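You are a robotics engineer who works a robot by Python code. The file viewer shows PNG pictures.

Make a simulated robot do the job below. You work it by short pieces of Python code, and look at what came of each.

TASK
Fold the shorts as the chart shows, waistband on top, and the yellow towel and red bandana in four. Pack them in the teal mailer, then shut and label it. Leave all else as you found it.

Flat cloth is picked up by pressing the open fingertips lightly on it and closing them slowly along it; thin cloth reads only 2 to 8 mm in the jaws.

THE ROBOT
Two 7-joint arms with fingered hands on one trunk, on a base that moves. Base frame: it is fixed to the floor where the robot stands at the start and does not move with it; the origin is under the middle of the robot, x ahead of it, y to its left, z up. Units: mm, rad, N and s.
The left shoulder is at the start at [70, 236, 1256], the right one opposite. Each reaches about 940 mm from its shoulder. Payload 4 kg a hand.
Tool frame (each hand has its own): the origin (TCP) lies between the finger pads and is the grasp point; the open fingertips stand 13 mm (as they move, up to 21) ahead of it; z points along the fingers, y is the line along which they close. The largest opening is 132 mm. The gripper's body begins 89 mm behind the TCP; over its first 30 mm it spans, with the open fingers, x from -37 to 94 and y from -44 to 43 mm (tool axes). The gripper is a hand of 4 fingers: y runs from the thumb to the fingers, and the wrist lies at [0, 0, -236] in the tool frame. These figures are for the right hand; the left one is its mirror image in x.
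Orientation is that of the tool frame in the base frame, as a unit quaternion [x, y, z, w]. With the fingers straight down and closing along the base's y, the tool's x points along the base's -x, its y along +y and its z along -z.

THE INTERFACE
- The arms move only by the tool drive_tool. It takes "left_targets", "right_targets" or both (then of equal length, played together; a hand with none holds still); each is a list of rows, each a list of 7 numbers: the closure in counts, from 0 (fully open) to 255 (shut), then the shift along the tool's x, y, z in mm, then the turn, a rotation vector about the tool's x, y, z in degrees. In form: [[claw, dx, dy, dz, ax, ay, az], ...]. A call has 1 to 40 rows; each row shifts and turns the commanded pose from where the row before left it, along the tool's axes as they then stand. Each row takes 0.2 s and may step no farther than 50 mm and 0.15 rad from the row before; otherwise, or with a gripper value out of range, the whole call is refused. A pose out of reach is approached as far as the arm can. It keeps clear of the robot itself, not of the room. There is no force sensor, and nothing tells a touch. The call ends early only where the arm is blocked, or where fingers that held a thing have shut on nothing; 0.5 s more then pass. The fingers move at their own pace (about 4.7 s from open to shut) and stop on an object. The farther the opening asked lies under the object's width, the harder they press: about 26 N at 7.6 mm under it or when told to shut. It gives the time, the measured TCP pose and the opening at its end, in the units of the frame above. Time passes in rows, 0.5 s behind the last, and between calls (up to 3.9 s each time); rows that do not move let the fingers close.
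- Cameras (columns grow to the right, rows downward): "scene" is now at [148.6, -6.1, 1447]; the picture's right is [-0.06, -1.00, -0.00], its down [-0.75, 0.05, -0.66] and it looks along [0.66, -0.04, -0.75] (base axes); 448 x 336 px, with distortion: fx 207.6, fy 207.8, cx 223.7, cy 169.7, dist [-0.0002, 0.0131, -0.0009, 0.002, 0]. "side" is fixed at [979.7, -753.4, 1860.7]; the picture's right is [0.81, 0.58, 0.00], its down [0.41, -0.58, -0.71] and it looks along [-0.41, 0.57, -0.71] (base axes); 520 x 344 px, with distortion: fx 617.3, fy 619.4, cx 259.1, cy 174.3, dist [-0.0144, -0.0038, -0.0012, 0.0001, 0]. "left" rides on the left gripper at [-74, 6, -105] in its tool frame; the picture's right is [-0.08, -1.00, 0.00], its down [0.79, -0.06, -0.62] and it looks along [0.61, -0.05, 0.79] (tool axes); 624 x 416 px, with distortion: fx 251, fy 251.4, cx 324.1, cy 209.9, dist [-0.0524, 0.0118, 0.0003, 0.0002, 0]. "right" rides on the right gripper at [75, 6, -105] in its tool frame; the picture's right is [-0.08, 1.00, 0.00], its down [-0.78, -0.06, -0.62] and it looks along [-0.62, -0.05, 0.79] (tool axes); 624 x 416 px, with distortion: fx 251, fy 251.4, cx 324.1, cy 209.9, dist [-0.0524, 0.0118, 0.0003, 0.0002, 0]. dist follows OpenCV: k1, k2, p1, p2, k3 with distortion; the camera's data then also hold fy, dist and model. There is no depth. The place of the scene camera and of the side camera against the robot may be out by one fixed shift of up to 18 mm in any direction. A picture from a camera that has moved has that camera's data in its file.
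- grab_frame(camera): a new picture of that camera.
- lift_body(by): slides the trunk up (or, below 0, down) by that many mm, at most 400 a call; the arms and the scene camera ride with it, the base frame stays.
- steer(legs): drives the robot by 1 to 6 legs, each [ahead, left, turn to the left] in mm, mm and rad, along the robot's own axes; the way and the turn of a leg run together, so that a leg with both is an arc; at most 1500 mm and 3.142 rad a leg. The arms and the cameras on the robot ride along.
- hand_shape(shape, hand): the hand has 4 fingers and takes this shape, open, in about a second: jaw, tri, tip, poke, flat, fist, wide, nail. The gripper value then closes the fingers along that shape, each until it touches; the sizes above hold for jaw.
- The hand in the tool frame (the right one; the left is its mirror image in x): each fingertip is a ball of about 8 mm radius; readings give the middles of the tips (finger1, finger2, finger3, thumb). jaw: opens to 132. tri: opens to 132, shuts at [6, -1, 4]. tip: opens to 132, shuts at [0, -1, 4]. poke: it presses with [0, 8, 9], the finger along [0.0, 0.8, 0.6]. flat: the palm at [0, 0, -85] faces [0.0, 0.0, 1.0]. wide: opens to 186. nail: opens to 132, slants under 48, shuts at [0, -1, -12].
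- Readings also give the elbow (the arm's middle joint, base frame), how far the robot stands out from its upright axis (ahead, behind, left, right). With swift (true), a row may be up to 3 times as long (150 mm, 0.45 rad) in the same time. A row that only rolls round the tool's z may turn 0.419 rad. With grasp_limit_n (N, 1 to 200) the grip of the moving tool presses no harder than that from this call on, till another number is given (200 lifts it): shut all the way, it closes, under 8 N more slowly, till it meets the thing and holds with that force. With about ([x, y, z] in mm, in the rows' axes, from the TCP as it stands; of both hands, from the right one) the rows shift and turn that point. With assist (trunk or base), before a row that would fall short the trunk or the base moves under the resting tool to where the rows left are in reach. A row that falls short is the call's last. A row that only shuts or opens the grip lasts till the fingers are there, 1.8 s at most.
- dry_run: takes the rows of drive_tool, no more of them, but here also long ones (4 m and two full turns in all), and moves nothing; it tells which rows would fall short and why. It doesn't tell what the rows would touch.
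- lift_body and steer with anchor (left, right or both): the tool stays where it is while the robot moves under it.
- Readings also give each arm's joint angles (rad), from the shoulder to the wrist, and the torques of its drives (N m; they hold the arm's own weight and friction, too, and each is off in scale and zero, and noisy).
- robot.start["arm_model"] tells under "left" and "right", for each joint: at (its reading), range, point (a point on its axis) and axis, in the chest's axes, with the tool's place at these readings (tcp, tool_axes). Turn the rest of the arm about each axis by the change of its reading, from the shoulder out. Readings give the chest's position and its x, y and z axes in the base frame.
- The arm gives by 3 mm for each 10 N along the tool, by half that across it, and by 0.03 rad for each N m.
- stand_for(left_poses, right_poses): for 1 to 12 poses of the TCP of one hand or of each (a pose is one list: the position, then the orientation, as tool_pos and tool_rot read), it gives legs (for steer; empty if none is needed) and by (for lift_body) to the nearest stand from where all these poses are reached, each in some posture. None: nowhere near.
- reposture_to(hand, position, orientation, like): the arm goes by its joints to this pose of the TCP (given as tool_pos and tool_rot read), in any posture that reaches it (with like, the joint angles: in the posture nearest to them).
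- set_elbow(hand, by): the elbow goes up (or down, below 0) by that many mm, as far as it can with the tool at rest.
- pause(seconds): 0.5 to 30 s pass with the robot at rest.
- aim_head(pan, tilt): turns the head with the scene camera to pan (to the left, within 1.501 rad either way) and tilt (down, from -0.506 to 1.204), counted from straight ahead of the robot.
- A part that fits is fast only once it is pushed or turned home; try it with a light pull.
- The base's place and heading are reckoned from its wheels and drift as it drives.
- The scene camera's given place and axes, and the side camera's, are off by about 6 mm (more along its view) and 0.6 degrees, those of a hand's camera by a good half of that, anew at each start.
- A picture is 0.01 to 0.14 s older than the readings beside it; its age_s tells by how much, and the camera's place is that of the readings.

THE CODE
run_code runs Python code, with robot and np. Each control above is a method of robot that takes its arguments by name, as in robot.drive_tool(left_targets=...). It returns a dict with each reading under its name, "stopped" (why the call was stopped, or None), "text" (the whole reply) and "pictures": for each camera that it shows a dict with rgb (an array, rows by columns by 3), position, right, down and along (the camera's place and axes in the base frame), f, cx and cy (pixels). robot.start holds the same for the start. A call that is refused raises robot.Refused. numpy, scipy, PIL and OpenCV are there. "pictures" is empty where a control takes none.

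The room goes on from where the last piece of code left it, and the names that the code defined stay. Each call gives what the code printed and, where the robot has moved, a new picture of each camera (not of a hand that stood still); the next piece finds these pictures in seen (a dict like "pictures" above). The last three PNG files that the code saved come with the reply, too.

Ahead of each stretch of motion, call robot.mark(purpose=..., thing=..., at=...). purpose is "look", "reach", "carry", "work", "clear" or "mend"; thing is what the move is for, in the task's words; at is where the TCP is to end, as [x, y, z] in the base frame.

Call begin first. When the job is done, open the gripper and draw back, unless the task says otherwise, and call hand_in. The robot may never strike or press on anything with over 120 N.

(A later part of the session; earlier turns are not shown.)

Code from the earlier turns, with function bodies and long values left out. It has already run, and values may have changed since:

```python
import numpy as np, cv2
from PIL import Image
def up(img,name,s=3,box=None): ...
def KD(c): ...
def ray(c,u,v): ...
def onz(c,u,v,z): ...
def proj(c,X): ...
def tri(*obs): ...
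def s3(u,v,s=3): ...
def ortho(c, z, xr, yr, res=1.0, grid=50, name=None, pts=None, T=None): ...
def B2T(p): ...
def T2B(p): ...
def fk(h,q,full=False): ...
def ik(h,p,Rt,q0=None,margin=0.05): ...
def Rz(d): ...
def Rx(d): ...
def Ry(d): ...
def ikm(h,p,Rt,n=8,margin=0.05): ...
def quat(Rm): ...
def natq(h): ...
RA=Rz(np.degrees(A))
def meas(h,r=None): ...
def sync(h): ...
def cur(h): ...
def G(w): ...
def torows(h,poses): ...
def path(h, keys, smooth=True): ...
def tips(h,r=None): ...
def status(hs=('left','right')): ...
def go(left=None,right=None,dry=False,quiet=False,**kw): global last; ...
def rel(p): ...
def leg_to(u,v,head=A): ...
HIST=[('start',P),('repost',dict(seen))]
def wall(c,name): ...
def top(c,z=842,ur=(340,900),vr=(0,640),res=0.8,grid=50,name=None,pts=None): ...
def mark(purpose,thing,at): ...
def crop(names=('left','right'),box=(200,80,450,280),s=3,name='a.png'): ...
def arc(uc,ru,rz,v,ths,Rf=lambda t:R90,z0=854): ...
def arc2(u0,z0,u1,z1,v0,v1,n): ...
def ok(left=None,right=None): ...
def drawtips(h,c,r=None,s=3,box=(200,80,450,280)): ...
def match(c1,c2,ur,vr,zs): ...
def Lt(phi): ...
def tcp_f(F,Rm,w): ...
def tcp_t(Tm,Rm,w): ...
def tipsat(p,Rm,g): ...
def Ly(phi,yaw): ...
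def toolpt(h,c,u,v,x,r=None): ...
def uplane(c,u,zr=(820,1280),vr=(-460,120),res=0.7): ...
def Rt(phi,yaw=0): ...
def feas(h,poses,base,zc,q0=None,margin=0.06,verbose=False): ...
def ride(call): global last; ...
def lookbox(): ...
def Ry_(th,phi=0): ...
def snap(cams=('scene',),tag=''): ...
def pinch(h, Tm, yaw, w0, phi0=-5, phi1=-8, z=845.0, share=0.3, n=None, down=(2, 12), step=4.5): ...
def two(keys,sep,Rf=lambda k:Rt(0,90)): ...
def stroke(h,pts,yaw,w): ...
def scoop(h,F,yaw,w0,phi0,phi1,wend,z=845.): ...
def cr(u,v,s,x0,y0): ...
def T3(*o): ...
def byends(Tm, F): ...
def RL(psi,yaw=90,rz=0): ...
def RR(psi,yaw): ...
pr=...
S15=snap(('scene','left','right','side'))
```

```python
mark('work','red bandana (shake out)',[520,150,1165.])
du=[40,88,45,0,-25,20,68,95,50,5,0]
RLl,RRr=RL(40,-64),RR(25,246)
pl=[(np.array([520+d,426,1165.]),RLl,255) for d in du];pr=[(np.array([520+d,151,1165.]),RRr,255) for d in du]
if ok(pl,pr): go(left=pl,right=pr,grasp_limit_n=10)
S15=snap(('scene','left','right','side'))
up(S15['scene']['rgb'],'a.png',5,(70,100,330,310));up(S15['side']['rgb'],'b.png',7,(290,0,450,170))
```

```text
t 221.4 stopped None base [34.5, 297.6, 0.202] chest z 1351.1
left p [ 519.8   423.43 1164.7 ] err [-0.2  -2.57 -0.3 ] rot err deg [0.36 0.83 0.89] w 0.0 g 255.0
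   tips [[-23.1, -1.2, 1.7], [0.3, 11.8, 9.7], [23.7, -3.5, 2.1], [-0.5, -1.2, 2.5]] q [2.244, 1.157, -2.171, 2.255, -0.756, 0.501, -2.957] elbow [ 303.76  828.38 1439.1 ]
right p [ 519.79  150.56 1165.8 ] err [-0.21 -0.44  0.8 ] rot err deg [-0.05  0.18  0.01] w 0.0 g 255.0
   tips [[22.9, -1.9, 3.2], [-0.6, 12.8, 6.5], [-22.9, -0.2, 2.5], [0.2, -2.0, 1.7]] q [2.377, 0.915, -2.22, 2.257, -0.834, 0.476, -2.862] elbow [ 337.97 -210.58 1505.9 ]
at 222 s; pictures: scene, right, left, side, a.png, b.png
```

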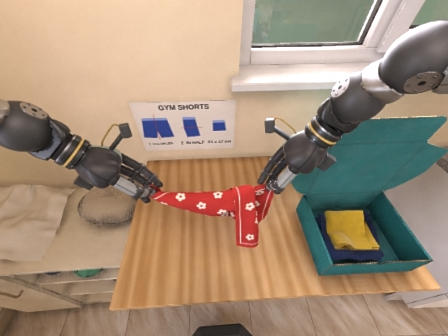

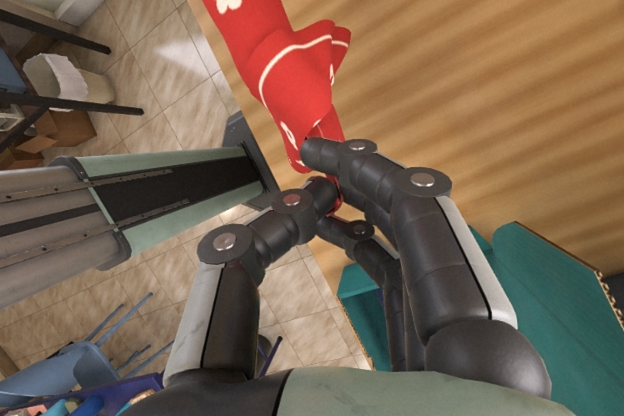

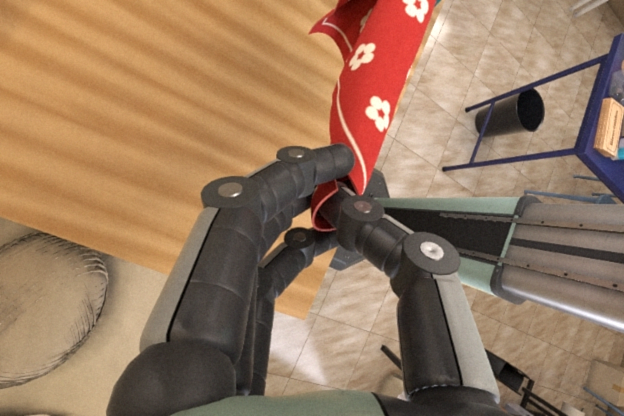

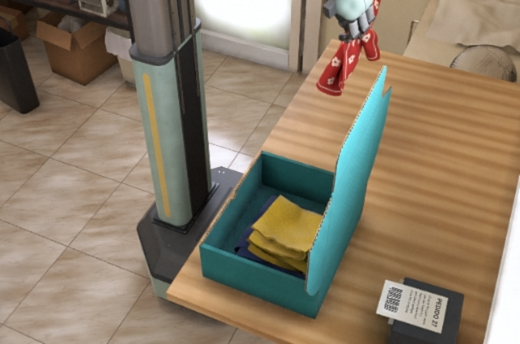

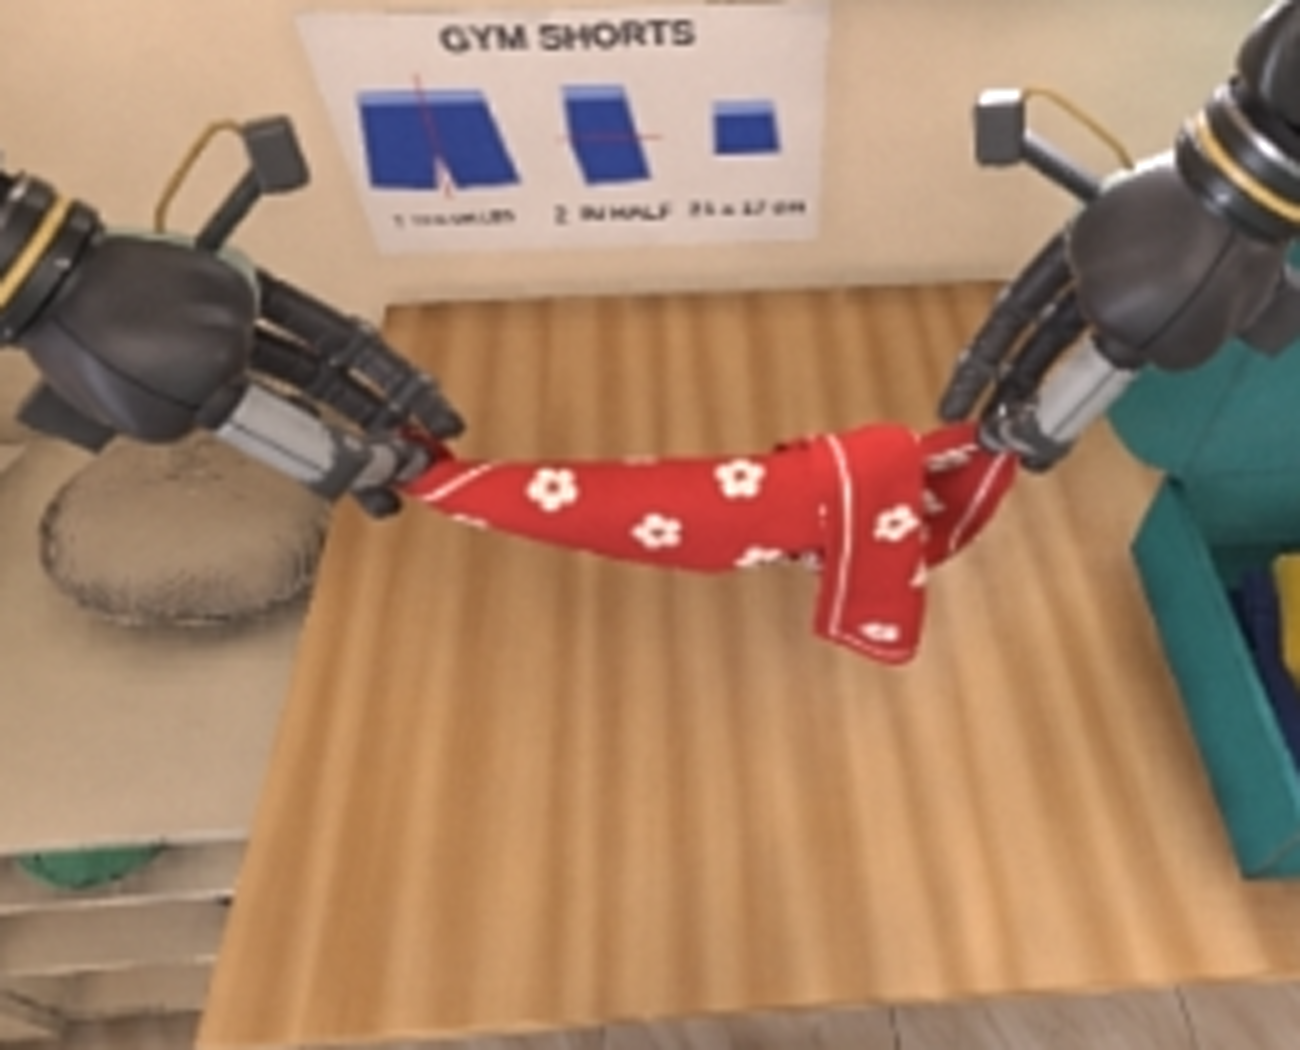

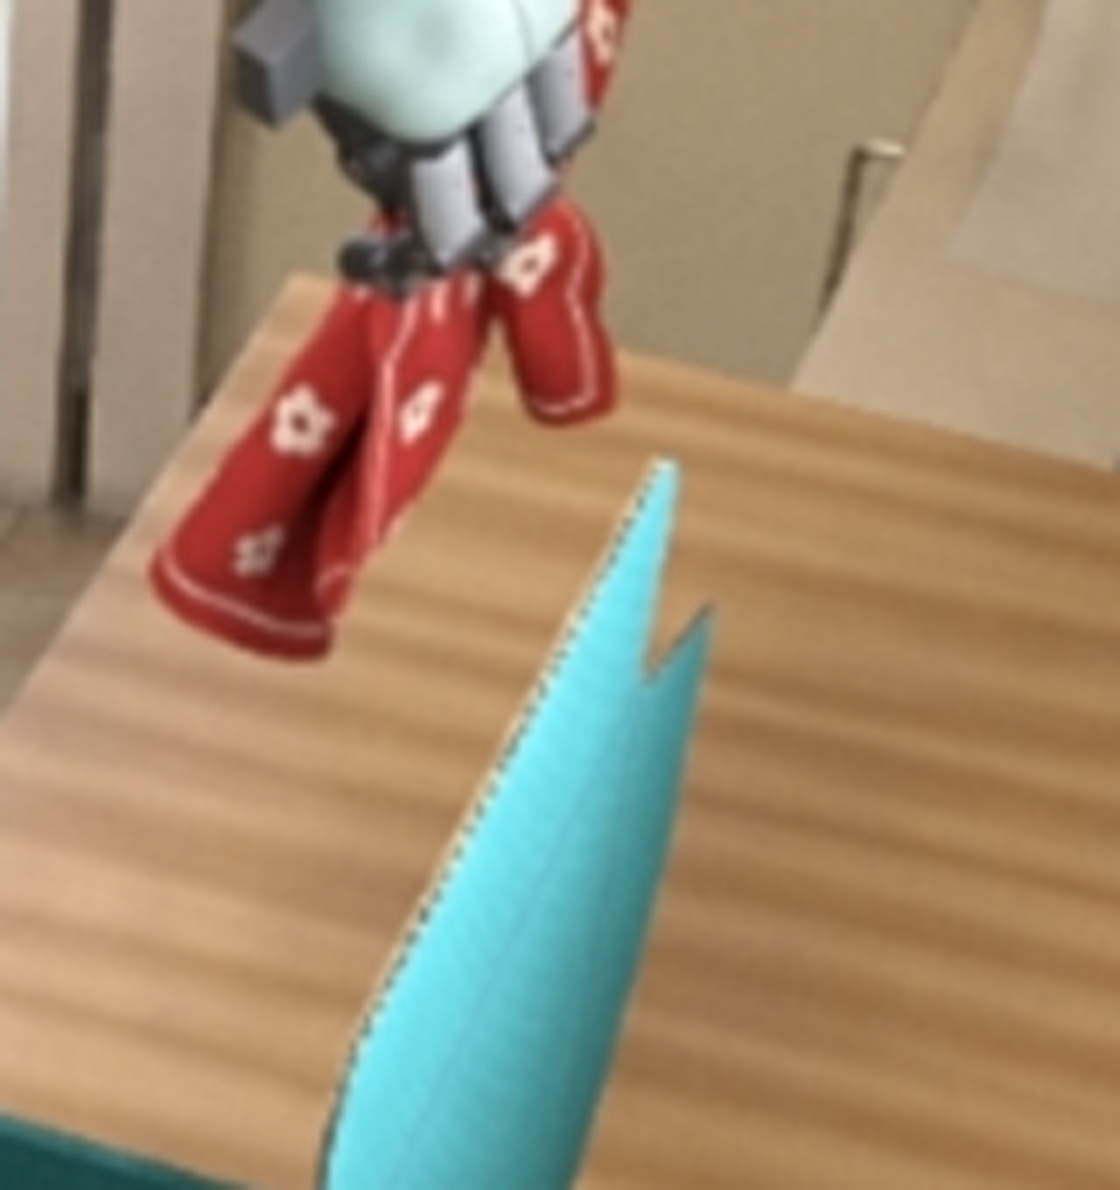

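```python
S=snap(['scene','side','left','right'])
status()
import inspect
```

```text
t 221.4 stopped None base [34.5, 297.6, 0.202] chest z 1351.1
left p [ 519.8   423.43 1164.7 ] err [-0.2  -2.57 -0.3 ] rot err deg [0.36 0.83 0.89] w 0.0 g 255.0
   tips [[-23.1, -1.2, 1.7], [0.3, 11.8, 9.7], [23.7, -3.5, 2.1], [-0.5, -1.2, 2.5]] q [2.244, 1.157, -2.171, 2.255, -0.756, 0.501, -2.957] elbow [ 303.76  828.38 1439.1 ]
right p [ 519.79  150.56 1165.8 ] err [-0.21 -0.44  0.8 ] rot err deg [-0.05  0.18  0.01] w 0.0 g 255.0
   tips [[22.9, -1.9, 3.2], [-0.6, 12.8, 6.5], [-22.9, -0.2, 2.5], [0.2, -2.0, 1.7]] q [2.377, 0.915, -2.22, 2.257, -0.834, 0.476, -2.862] elbow [ 337.97 -210.58 1505.9 ]
at 224 s; pictures: none, as the robot has not moved
```

```python
up(S['scene']['rgb'],'a.png',3)
up(S['side']['rgb'],'b.png',3)
Image.fromarray(np.vstack([S['left']['rgb'],S['right']['rgb']])).resize((936,1248)).save('c.png')
```

```text
at 224 s; pictures: a.png, b.png, c.png
```

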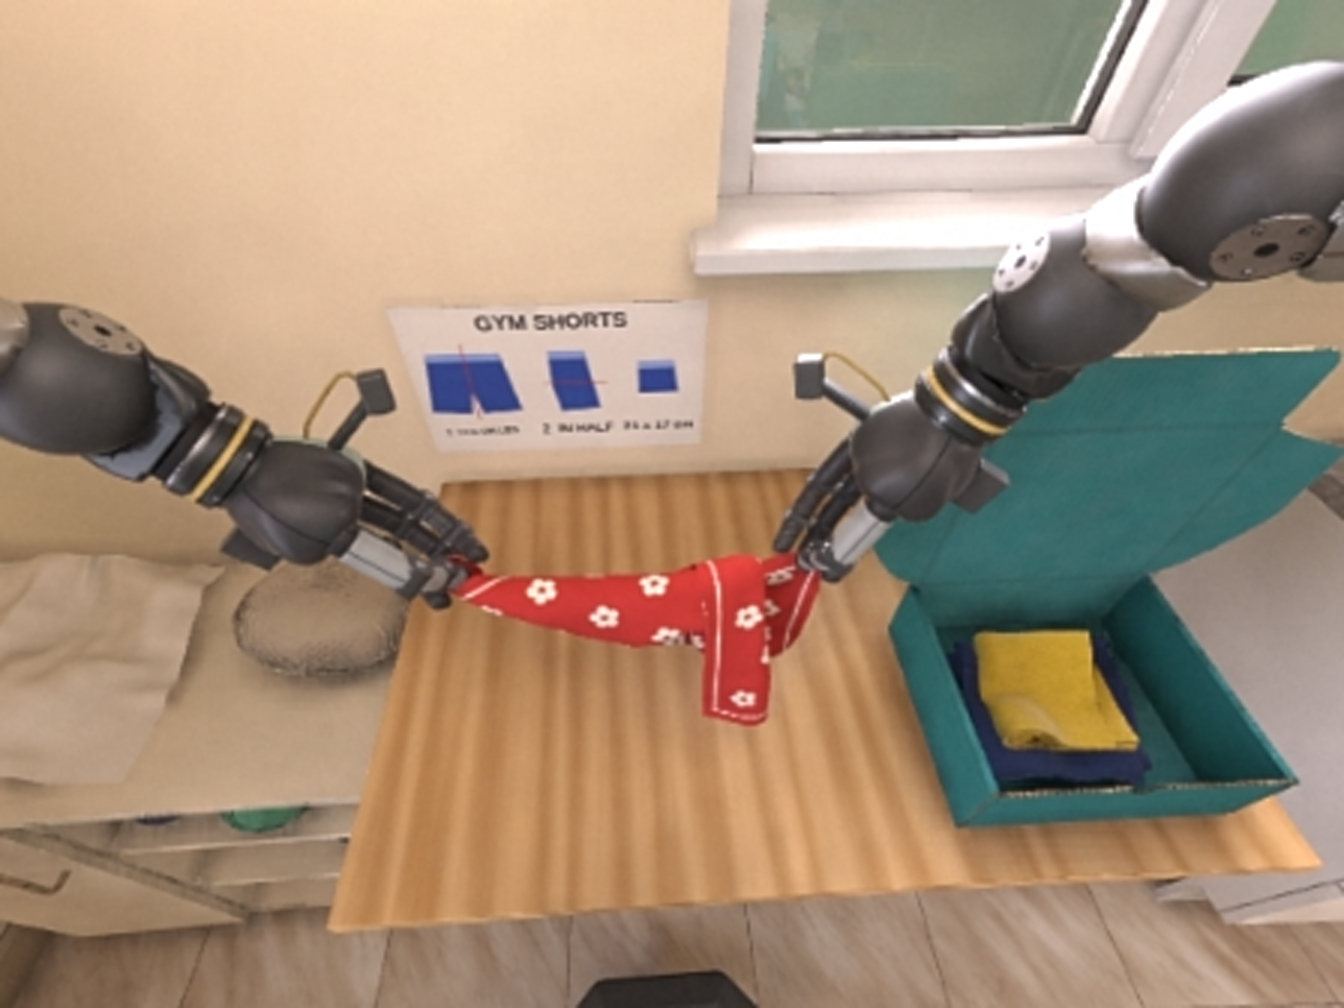

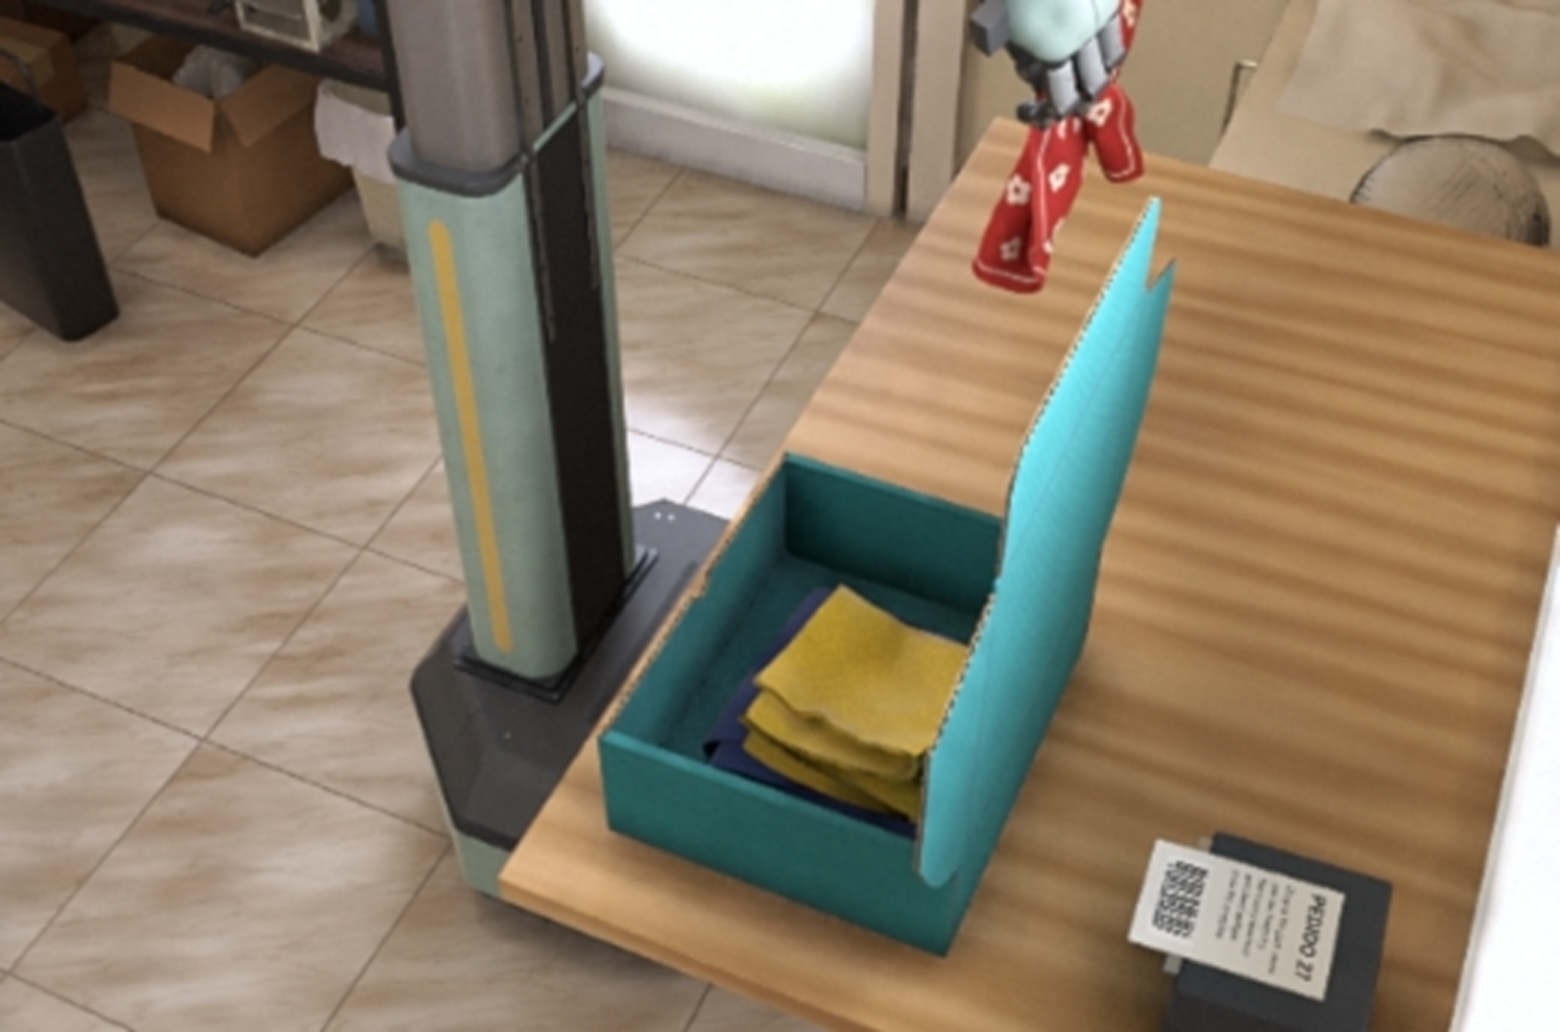

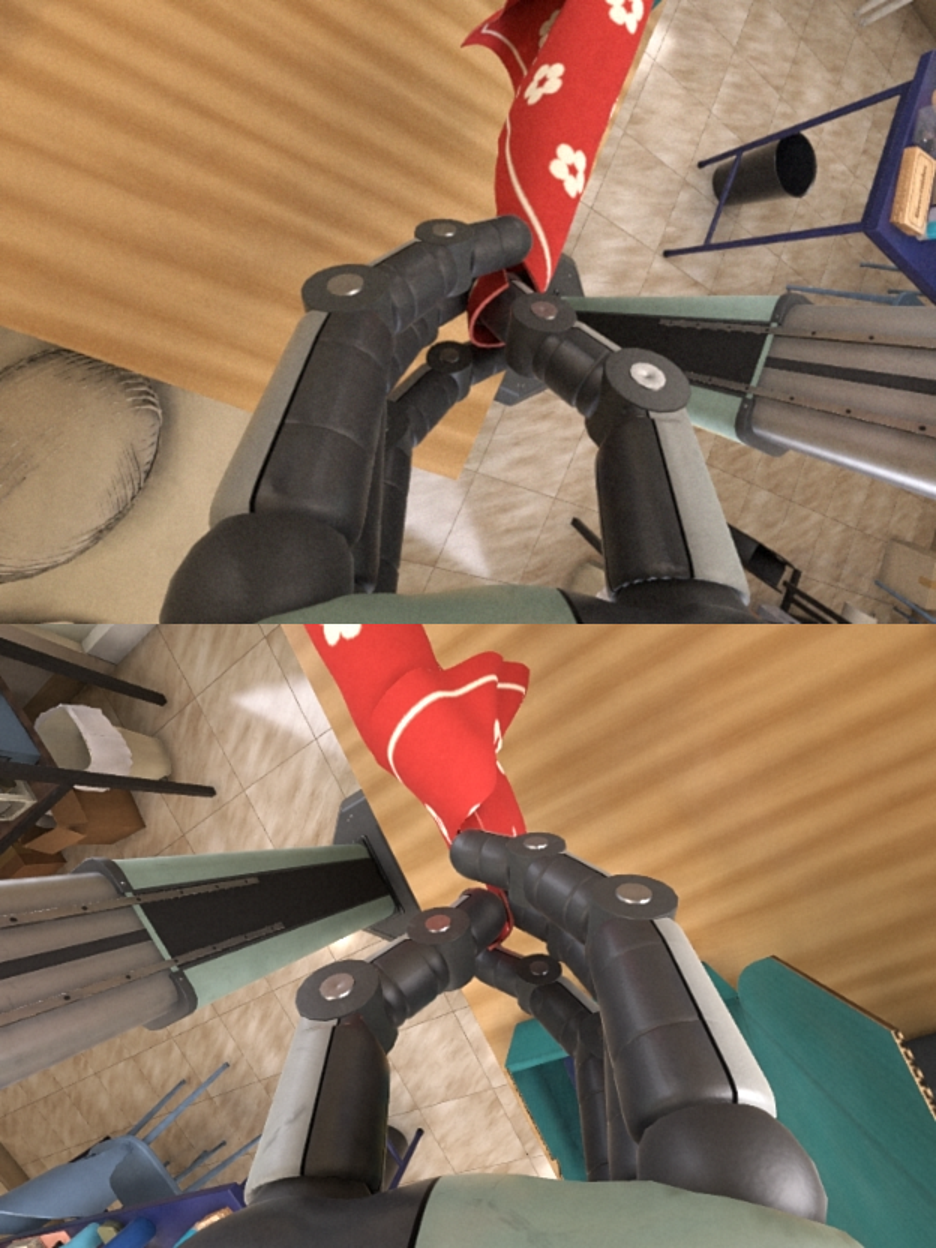

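```python
up(S['scene']['rgb'],'a.png',8,(140,165,300,255))
up(S['side']['rgb'],'b.png',10,(310,0,400,105))
a=cv2.resize(S['left']['rgb'][0:240,280:460],None,fx=4,fy=4,interpolation=cv2.INTER_CUBIC);b=cv2.resize(S['right']['rgb'][0:240,195:375],None,fx=4,fy=4,interpolation=cv2.INTER_CUBIC)
Image.fromarray(np.hstack([a,b])).save('c.png')
print(list(HIST.keys())[-12:] if isinstance(HIST,dict) else len(HIST))
```

```text
57
at 224 s; pictures: a.png, b.png, c.png
```

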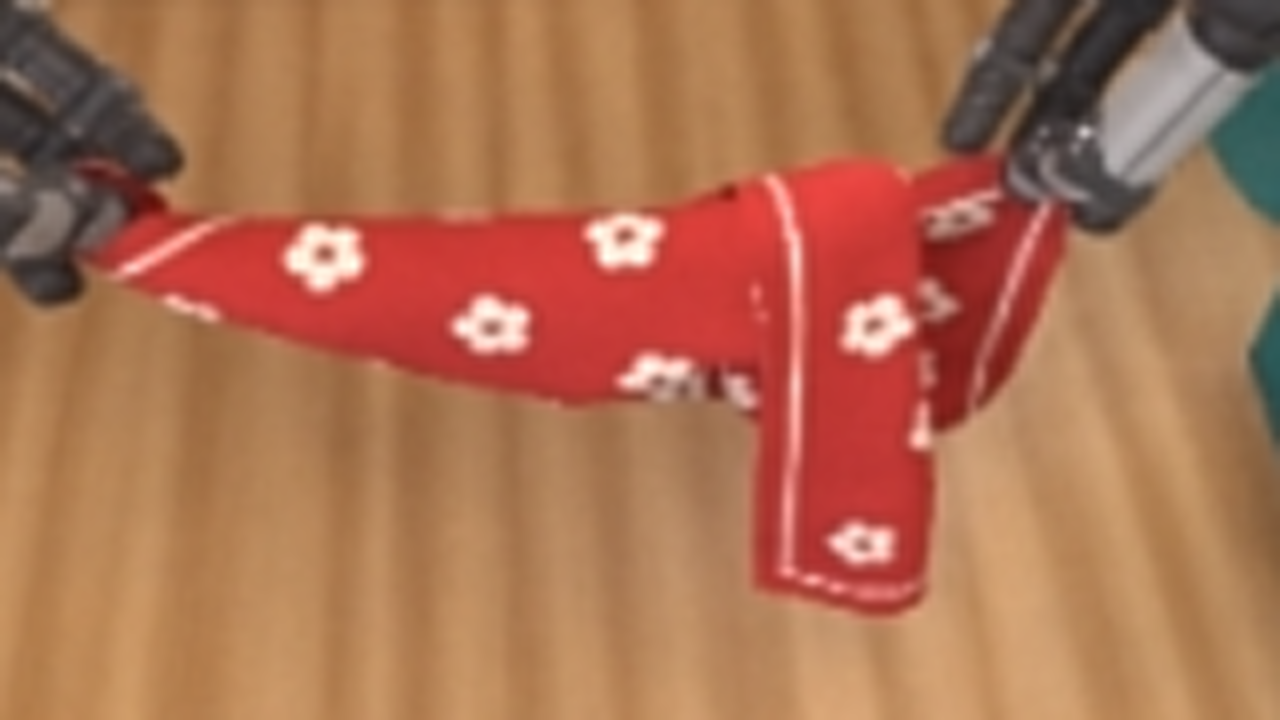

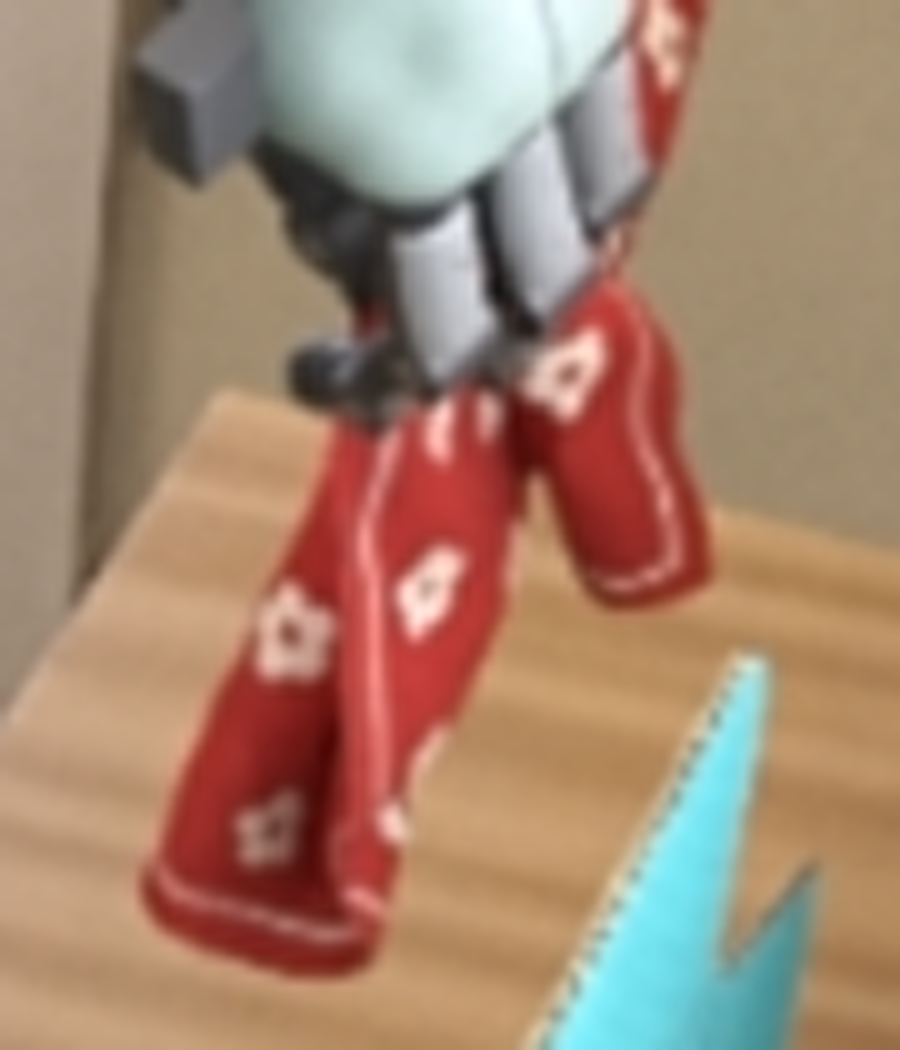

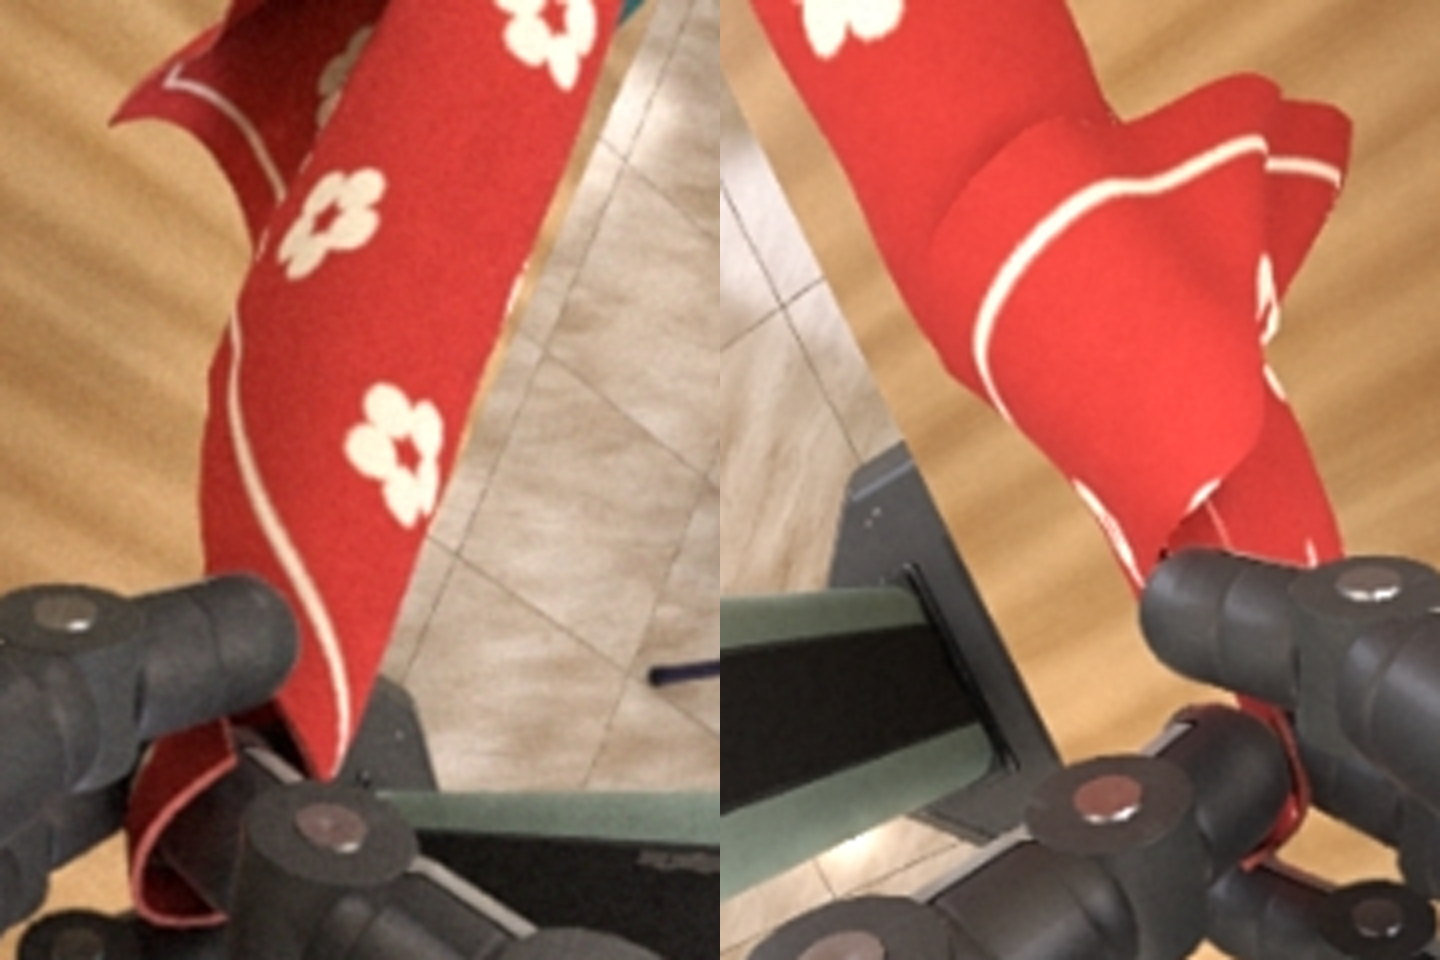

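```python
def line_keys(keys):
    # keys: n, centre, azimuth (deg, 0: T at -v of X; +: T toward +u), slope (deg, X higher), sep, RLeft, RRight
    L=[];Rr=[]
    for n,c,az,sl,sep,Rl_,Rr_ in keys:
        d=np.array([np.sin(np.radians(az))*np.cos(np.radians(sl)),-np.cos(np.radians(az))*np.cos(np.radians(sl)),-np.sin(np.radians(sl))])
        c=np.array(c,float)
        L.append((n,c-d*sep/2,Rl_,None));Rr.append((n,c+d*sep/2,Rr_,None))
    return path('left',L),path('right',Rr)
keys=[(3,(525,300,1165),0,28,268,RL(42,-66),RR(42,246)),(3,(535,315,1165),8,55,266,RL(45,-68),RR(60,246)),(3,(545,330,1165),45,74,266,RL(48,-70),RR(72,246))]
L,Rr=line_keys(keys)
for a,b in zip(L,Rr): print(a[0].round(),b[0].round(),round(np.linalg.norm(a[0]-b[0])))
print(ok(L,Rr))
```

```text
[ 522.  425. 1188.] [ 521.  159. 1142.] 270
[ 524.  422. 1209.] [ 523.  169. 1121.] 268
[ 525.  418. 1228.] [ 525.  182. 1102.] 268
[ 525.  412. 1246.] [ 530.  198. 1084.] 268
[ 525.  401. 1262.] [ 538.  218. 1068.] 267
[ 524.  391. 1274.] [ 546.  239. 1056.] 266
[ 523.  380. 1282.] [ 553.  260. 1048.] 265
[ 522.  368. 1289.] [ 562.  282. 1041.] 266
[ 519.  356. 1293.] [ 571.  304. 1037.] 266
right hand would fall short: row 4, 5, 6 (row 4: joint 3, 7 at its end (1 is at the shoulder); short by 11.0 mm and 0.052 rad; another posture of the arm reaches the last pose; with assist the robot looks for a place from which the rows are in reach)
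left fingertips at the last pose, as now bent (base frame): [[448.0, 438.0, 1308.0], [449.0, 451.0, 1284.0], [424.0, 461.0, 1276.0], [436.0, 449.0, 1292.0]]
right fingertips at the last pose, as now bent (base frame): [[502.0, 425.0, 1058.0], [507.0, 421.0, 1031.0], [488.0, 409.0, 1017.0], [494.0, 416.0, 1038.0]]
False
at 224 s; pictures: scene, side
```

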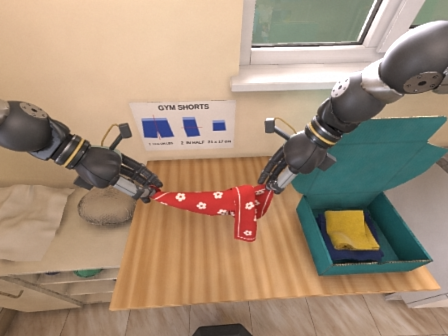

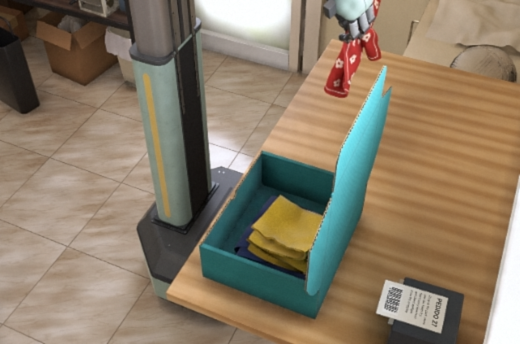

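```python
import io,contextlib
def okq(L,Rr,**kw):
    D={h:v for h,v in (('left',L),('right',Rr)) if v is not None}
    n=max(len(v) for v in D.values());D={h:v+[v[-1]]*(n-len(v)) for h,v in D.items()}
    rows={h+'_targets':torows(h,v) for h,v in D.items()}
    m=[(round(np.linalg.norm(np.array(r)[:,1:4],axis=1).max(),1),round(np.linalg.norm(np.array(r)[:,4:],axis=1).max(),1)) for r in rows.values()]
    r=robot.dry_run(**rows,**kw)
    return m,[l[:230] for l in r['text'].split('\n') if 'fingertips' not in l]
for yaw,rz in [(235,0),(225,0),(235,-15),(246,-25)]:
    keys=[(3,(525,300,1165),0,28,268,RL(42,-66),Rz(rz/3)@RR(40,246+(yaw-246)/2)),(3,(535,315,1165),8,55,266,RL(45,-68),Rz(rz*2/3)@RR(55,yaw)),(3,(545,330,1165),45,74,266,RL(48,-70),Rz(rz)@RR(68,yaw))]
    L,Rr=line_keys(keys);print(yaw,rz,okq(L,Rr))
```

```text
235 0 ([(np.float64(23.1), np.float64(1.2)), (np.float64(27.1), np.float64(5.3))], ['every row is in reach'])
225 0 ([(np.float64(23.1), np.float64(1.2)), (np.float64(27.1), np.float64(6.1))], ['every row is in reach'])
235 -15 ([(np.float64(23.1), np.float64(1.2)), (np.float64(27.1), np.float64(6.0))], ['every row is in reach'])
246 -25 ([(np.float64(23.1), np.float64(1.2)), (np.float64(27.1), np.float64(5.7))], ['every row is in reach'])
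at 224 s; pictures: scene, side
```

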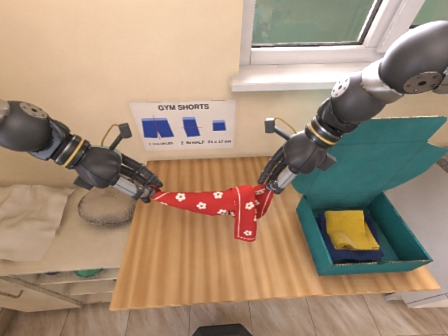

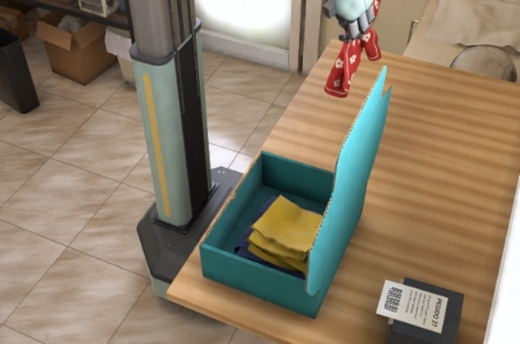

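```python
yaw,rz=235,-15
keys=[(3,(525,300,1165),0,28,268,RL(42,-66),Rz(rz/3)@RR(40,240)),(3,(535,315,1165),10,55,266,RL(45,-68),Rz(rz*2/3)@RR(55,yaw)),(2,(542,325,1165),35,68,266,RL(48,-70),Rz(rz)@RR(65,yaw))]
L,Rr=line_keys(keys)
print(okq(L,Rr))
mark('mend','red bandana',Rr[-1][0])
go(left=L,right=Rr)
S=snap(['scene','side','left','right'])
up(S['scene']['rgb'],'a.png',3)
Image.fromarray(np.vstack([S['left']['rgb'],S['right']['rgb']])).resize((936,1248)).save('c.png')
```

```text
([(np.float64(23.1), np.float64(1.8)), (np.float64(27.4), np.float64(6.1))], ['every row is in reach'])
t 227.2 stopped None base [34.3, 297.6, 0.202] chest z 1349.9
left p [ 515.12  362.91 1288.6 ] err [ 1.7  -2.91  0.28] rot err deg [-0.04  0.8   0.84] w 0.0 g 255.0
   tips [[-23.1, -1.2, 1.7], [0.3, 11.8, 9.7], [22.8, -3.1, 1.9], [-0.5, -1.2, 2.5]] q [2.32, 1.108, -1.955, 2.243, -0.653, 0.649, -2.754] elbow [ 304.88  819.06 1465.  ]
right p [ 570.35  284.96 1042.  ] err [-0.23  0.78  0.32] rot err deg [-0.13 -0.04  0.13] w 0.0 g 255.0
   tips [[22.9, -1.9, 3.2], [-0.6, 12.8, 6.5], [-22.9, -0.2, 2.5], [0.2, -2.0, 1.7]] q [1.548, 0.913, -2.176, 2.101, 0.07, 0.045, -2.904] elbow [ 395.52 -209.43 1327.2 ]
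at 228 s; pictures: scene, right, left, side, a.png, c.png
```

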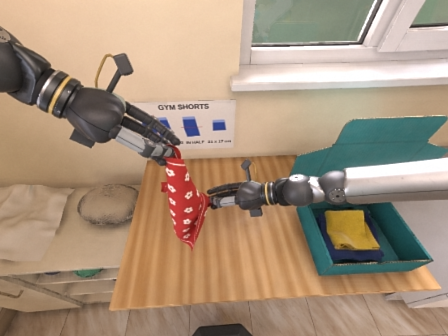

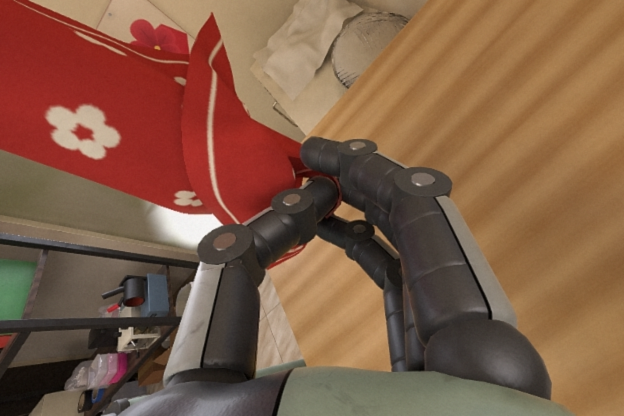

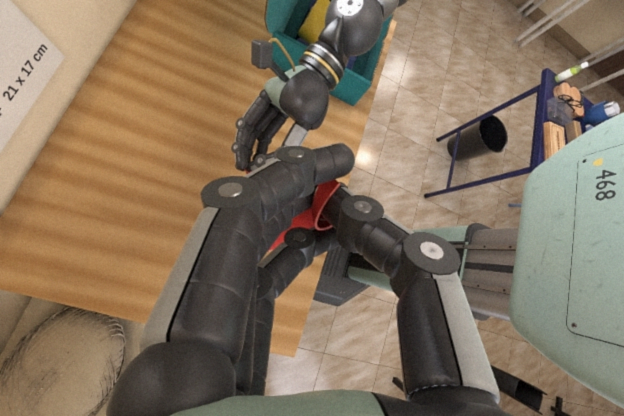

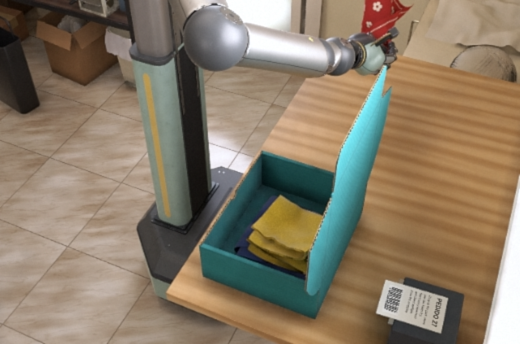

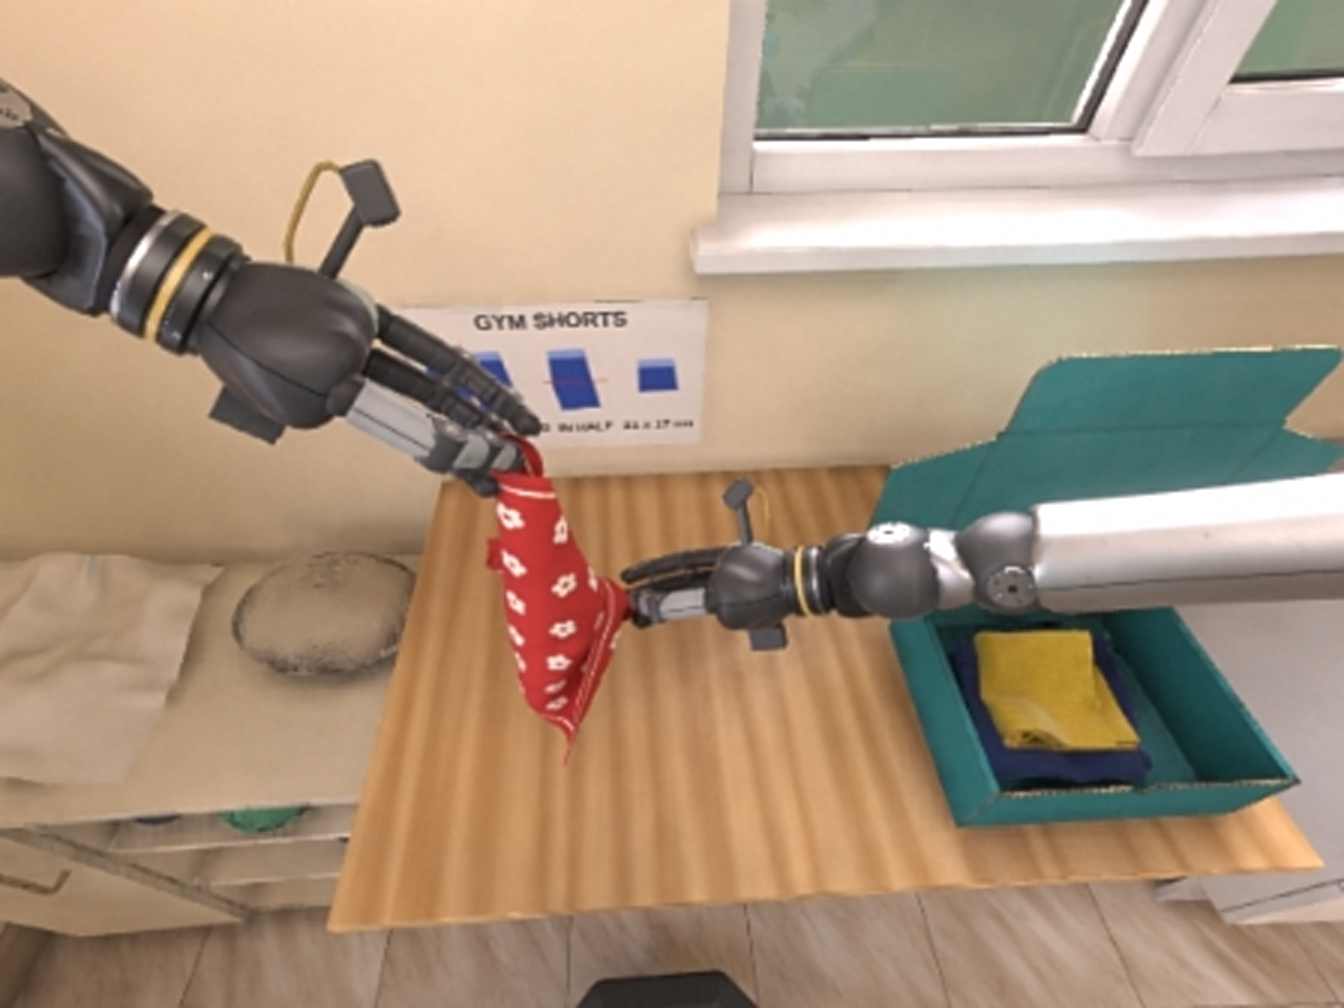

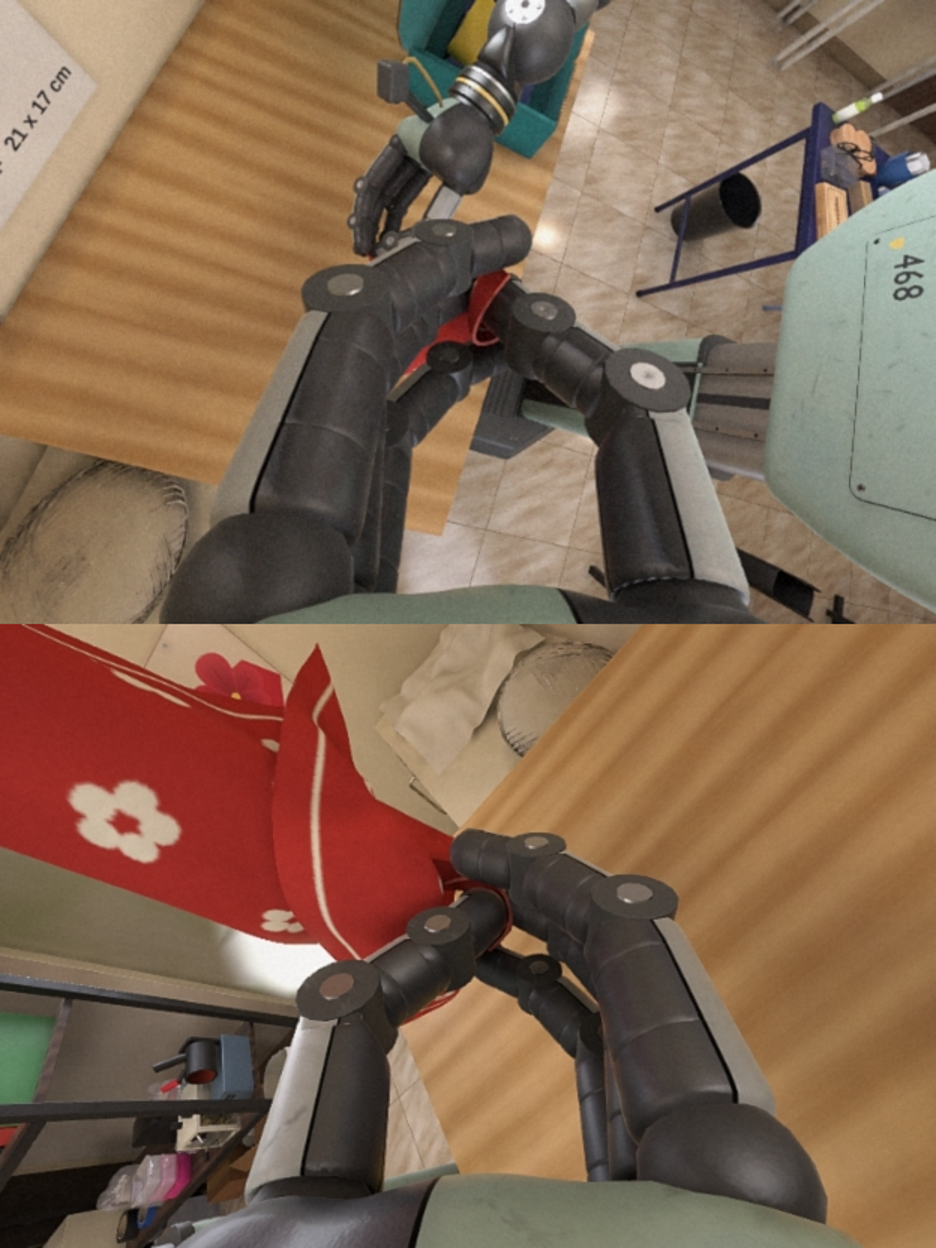

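```python
S=snap(['scene','side','left','right'])
up(S['scene']['rgb'],'a.png',9,(140,135,240,265))
up(S['side']['rgb'],'b.png',10,(335,0,425,90))
up(S['right']['rgb'],'c.png',3.5,(0,0,380,300))
c=S['right'];print(B2T(c['position']), RA.T@np.array(c['right']),RA.T@np.array(c['down']),RA.T@np.array(c['along']))
print(B2T(S['scene']['position']))
```

```text
[ 597.39  205.14 1139.6 ] [ 0.68 -0.46 -0.57] [-0.69 -0.66 -0.29] [-0.25  0.59 -0.77]
[ 243.05  279.7  1541.1 ]
at 229 s; pictures: a.png, b.png, c.png
```

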